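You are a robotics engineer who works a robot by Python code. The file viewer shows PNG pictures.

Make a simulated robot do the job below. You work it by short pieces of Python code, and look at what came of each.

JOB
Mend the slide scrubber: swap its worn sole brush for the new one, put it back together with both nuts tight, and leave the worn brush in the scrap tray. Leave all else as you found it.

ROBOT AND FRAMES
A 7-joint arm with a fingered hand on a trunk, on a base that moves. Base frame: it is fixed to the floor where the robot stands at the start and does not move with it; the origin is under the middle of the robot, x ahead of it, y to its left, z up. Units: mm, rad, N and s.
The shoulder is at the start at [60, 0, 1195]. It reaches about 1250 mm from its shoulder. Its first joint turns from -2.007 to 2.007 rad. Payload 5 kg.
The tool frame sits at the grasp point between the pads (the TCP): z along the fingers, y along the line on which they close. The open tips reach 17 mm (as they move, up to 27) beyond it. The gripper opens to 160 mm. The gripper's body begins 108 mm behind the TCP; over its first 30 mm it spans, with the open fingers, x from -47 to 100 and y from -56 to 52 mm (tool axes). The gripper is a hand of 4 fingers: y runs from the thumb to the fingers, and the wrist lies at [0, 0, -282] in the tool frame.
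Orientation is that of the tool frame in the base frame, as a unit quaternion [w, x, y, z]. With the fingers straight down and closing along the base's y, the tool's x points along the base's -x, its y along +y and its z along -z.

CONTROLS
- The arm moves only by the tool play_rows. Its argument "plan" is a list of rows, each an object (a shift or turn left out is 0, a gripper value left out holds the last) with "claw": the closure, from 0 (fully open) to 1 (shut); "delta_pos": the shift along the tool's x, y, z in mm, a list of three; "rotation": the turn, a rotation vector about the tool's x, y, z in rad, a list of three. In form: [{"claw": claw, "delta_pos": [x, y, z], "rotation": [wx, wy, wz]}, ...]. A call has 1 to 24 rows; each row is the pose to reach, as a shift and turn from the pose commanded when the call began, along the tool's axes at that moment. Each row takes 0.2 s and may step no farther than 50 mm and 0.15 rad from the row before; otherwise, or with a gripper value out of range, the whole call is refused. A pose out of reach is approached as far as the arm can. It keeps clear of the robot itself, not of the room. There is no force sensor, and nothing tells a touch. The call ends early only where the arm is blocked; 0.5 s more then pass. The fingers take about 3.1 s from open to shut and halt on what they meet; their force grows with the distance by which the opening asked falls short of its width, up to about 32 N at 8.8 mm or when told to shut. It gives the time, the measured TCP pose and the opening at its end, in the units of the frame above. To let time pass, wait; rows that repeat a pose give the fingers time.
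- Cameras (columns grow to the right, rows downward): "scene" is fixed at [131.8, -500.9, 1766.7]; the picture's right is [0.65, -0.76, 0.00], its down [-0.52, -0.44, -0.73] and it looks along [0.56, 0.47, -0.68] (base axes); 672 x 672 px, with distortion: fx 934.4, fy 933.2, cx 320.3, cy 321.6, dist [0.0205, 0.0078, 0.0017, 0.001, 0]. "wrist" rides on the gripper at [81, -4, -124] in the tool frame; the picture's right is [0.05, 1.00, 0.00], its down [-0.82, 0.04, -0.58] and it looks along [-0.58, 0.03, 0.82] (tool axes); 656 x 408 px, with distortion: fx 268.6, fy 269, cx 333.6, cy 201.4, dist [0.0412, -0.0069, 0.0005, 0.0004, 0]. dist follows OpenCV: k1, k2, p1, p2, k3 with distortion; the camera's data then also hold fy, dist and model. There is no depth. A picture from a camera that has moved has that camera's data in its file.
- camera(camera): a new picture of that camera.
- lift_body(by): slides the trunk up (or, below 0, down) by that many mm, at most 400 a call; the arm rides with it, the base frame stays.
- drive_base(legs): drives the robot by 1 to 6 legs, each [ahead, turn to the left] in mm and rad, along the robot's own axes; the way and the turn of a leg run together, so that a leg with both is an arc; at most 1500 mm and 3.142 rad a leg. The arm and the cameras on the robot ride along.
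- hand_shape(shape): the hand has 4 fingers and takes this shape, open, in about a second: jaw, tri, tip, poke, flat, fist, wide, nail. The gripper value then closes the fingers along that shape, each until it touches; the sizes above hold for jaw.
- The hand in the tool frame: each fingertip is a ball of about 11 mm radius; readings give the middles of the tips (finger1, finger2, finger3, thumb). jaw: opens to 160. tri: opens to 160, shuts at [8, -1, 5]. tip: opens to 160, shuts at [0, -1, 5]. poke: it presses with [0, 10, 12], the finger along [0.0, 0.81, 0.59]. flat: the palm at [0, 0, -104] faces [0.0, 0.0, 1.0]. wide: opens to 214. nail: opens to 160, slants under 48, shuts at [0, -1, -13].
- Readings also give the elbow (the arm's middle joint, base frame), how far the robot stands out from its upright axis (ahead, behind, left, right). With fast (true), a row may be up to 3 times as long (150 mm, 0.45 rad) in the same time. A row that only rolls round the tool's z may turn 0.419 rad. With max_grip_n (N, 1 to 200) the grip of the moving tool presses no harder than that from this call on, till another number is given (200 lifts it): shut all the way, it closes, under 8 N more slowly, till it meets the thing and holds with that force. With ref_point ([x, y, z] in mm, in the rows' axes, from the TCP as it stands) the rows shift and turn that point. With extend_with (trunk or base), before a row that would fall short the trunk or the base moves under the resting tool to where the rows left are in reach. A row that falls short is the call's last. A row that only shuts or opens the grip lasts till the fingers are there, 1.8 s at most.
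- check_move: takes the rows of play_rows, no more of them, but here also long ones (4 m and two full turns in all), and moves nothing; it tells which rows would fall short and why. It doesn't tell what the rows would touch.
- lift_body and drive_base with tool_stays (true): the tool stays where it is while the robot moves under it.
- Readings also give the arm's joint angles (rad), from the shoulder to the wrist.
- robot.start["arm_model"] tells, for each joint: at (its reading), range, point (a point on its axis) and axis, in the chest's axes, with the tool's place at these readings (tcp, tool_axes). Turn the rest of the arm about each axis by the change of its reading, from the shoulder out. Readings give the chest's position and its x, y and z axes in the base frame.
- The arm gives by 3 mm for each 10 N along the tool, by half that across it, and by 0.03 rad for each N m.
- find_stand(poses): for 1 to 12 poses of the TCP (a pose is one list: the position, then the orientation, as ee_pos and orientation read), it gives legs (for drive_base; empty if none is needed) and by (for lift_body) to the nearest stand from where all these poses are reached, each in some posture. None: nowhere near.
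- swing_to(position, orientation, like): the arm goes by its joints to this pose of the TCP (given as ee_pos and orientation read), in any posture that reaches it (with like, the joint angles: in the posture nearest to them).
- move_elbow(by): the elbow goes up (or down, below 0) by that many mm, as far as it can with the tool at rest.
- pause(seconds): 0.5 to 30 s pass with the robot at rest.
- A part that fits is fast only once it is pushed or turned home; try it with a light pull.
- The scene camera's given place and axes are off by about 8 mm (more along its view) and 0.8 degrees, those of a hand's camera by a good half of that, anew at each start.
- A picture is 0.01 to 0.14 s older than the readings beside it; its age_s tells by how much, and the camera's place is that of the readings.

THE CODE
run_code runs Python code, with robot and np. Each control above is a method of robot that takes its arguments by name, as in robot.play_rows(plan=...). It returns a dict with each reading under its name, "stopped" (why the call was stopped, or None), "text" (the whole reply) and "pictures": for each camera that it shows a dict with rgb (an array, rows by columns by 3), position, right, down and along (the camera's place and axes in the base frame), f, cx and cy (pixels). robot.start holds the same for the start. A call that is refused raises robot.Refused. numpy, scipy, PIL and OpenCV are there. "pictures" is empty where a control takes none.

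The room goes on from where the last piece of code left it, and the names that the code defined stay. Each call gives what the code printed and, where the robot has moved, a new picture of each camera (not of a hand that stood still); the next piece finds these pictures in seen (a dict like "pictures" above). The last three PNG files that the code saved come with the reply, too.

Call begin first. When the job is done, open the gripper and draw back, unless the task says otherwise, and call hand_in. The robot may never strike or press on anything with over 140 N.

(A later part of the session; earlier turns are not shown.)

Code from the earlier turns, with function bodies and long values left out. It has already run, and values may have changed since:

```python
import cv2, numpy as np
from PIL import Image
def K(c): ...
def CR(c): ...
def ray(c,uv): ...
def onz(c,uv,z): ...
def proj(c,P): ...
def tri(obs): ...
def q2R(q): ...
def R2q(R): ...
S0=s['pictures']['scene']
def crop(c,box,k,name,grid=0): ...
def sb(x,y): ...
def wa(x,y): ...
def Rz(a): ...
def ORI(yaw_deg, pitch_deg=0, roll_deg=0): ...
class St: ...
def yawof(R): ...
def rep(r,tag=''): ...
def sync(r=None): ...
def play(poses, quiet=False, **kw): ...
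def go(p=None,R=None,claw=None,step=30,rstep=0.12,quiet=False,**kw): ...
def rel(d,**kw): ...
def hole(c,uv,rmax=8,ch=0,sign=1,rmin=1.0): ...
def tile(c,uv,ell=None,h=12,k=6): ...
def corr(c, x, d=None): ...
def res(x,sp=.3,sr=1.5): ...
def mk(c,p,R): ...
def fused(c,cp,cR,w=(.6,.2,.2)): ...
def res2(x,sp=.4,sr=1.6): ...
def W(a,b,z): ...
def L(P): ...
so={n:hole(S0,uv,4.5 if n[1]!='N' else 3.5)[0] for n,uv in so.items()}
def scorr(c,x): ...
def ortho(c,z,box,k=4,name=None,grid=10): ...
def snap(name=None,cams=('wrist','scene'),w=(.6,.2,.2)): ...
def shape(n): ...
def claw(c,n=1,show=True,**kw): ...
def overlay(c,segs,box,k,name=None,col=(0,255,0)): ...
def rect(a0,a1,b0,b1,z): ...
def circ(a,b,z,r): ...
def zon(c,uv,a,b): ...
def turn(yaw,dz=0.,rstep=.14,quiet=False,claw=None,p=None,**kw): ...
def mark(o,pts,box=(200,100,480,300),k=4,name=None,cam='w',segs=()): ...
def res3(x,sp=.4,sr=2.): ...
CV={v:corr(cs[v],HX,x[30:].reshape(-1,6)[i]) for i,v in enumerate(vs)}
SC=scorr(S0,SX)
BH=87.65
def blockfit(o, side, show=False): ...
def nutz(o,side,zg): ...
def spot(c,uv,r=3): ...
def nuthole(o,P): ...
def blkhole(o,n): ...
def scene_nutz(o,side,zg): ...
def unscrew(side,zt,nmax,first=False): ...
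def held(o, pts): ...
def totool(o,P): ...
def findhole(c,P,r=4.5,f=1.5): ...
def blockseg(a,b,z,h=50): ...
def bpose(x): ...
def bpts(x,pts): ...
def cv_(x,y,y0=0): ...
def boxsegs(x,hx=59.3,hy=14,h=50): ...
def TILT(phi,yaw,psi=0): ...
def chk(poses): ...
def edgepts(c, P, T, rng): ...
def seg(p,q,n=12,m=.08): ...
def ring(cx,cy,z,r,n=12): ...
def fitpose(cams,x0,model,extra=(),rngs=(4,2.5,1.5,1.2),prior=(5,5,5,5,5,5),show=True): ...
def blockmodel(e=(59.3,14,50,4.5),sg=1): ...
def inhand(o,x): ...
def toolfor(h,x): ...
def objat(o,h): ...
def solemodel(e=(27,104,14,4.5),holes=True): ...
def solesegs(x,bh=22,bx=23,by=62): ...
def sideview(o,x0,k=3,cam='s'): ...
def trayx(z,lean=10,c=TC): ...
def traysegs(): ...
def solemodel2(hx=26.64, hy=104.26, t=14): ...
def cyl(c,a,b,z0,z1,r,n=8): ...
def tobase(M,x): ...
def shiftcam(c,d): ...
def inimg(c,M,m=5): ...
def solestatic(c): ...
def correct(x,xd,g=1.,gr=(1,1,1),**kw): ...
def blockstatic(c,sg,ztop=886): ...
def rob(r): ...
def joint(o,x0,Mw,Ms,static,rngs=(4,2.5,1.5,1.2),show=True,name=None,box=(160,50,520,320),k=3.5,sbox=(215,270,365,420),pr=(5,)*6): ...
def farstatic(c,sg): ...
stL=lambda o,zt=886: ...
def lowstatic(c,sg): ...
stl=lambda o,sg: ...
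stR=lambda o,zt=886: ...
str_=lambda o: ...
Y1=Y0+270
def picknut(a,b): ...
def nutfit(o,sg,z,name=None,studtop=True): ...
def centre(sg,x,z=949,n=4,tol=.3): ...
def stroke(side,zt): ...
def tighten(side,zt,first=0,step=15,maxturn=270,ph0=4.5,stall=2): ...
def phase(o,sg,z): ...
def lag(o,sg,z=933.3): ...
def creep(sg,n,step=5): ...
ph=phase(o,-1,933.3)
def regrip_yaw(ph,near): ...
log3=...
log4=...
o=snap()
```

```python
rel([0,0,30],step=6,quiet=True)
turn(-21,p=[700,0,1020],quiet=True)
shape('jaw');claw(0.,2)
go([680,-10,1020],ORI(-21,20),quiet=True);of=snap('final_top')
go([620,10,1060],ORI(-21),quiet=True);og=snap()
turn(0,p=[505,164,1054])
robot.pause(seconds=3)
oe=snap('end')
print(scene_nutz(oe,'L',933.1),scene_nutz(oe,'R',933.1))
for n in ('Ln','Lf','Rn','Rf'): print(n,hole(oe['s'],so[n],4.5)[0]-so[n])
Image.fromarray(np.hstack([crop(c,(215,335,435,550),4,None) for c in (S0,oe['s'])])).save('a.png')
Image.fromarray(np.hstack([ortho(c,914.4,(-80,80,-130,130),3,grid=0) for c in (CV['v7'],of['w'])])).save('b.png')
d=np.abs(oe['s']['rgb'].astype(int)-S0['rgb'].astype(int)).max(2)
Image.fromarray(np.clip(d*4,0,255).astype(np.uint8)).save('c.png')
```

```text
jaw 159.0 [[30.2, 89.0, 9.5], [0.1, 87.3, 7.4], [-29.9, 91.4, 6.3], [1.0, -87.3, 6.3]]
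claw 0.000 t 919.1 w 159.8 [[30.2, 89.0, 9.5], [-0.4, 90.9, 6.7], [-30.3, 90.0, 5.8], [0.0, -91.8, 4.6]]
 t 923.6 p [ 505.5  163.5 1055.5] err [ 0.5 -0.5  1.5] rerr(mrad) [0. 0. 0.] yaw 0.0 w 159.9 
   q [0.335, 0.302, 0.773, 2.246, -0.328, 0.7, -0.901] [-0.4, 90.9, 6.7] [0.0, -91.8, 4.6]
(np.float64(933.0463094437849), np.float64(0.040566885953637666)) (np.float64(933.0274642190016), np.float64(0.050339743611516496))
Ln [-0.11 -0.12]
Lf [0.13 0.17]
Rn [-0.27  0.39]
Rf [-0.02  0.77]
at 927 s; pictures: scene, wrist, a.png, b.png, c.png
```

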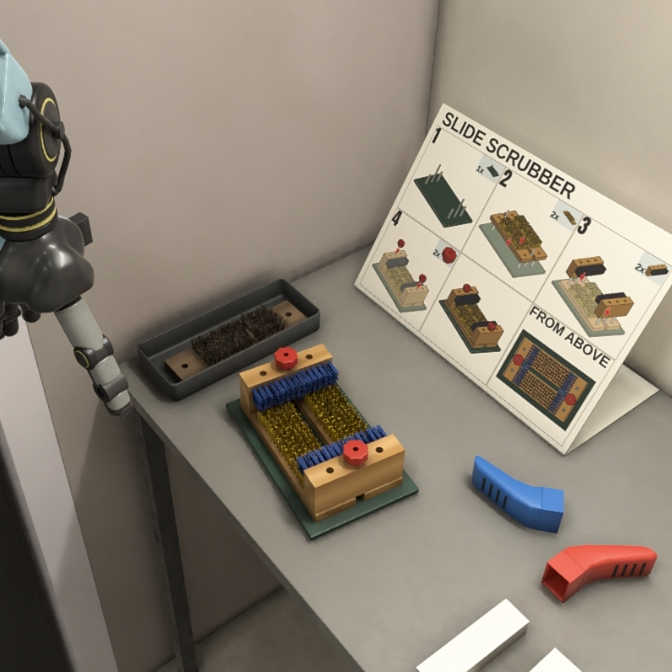

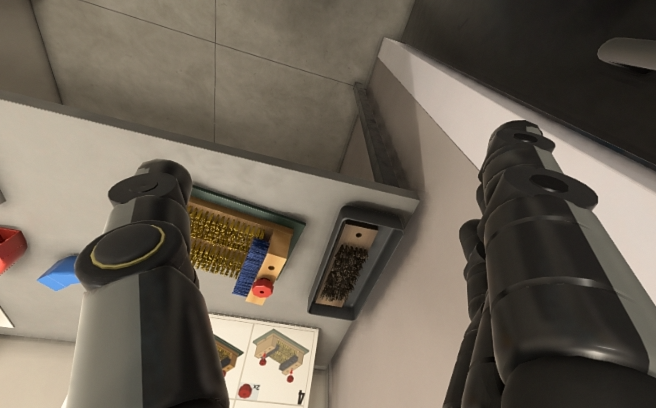

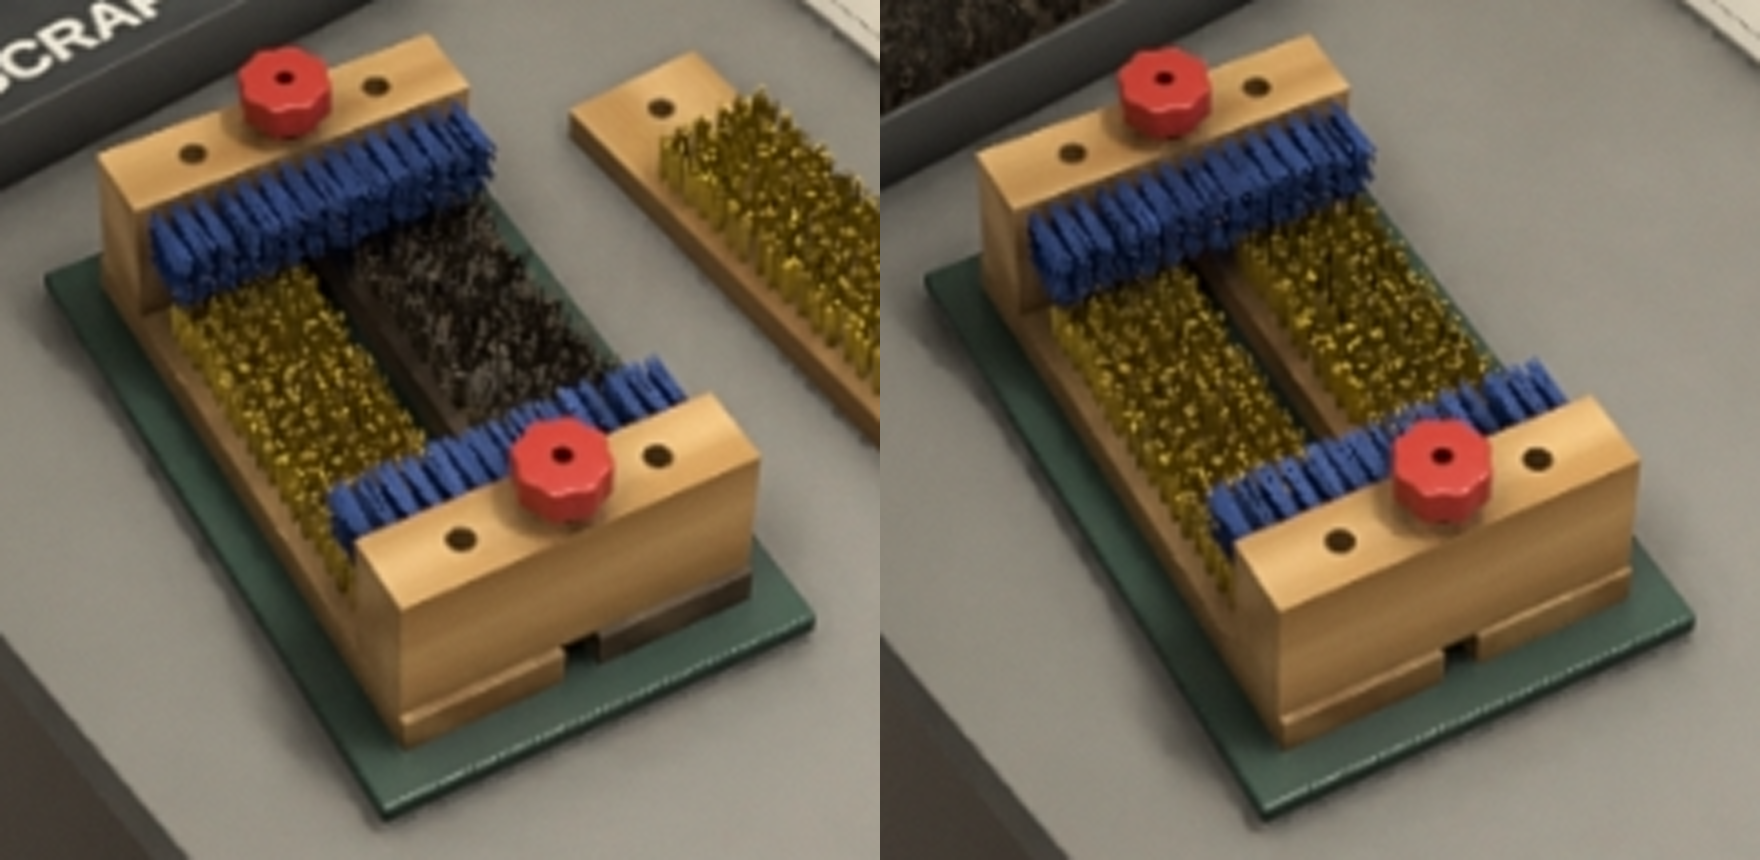

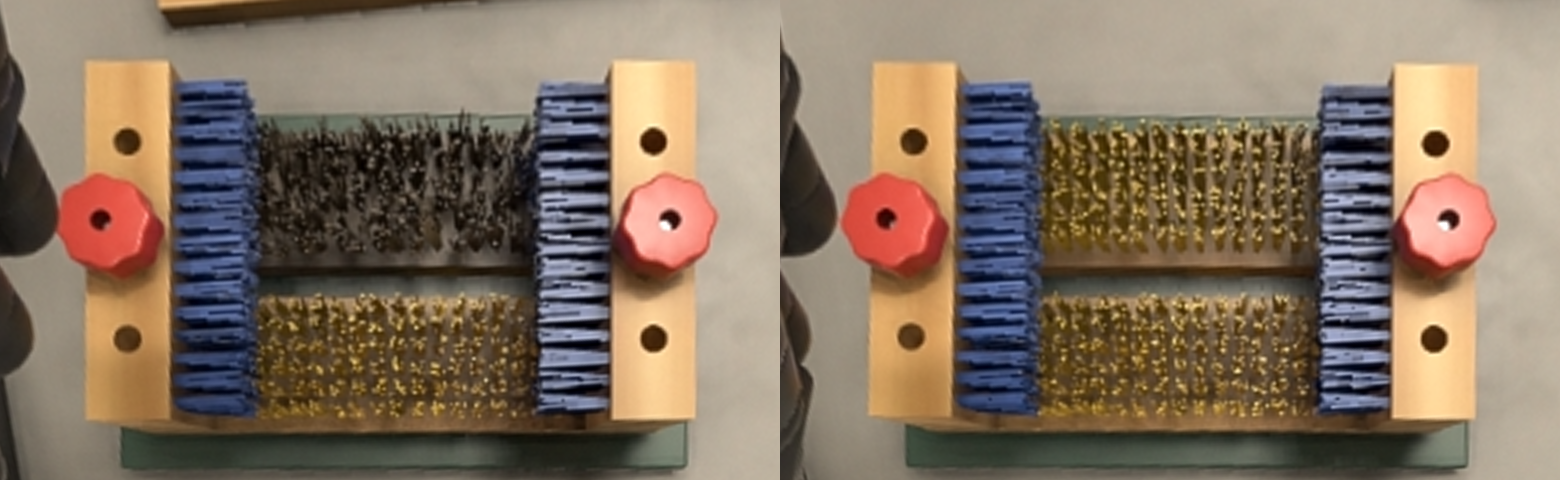

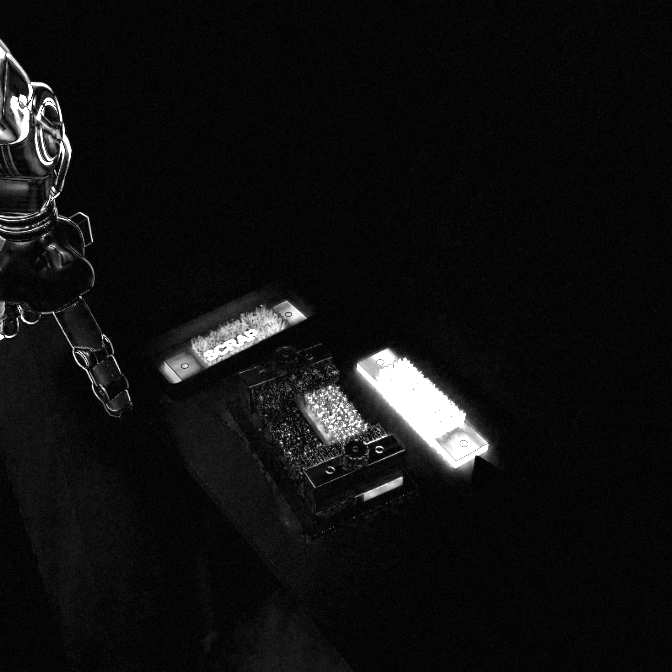

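Request:
hand_in()

```text
Handed in.
```

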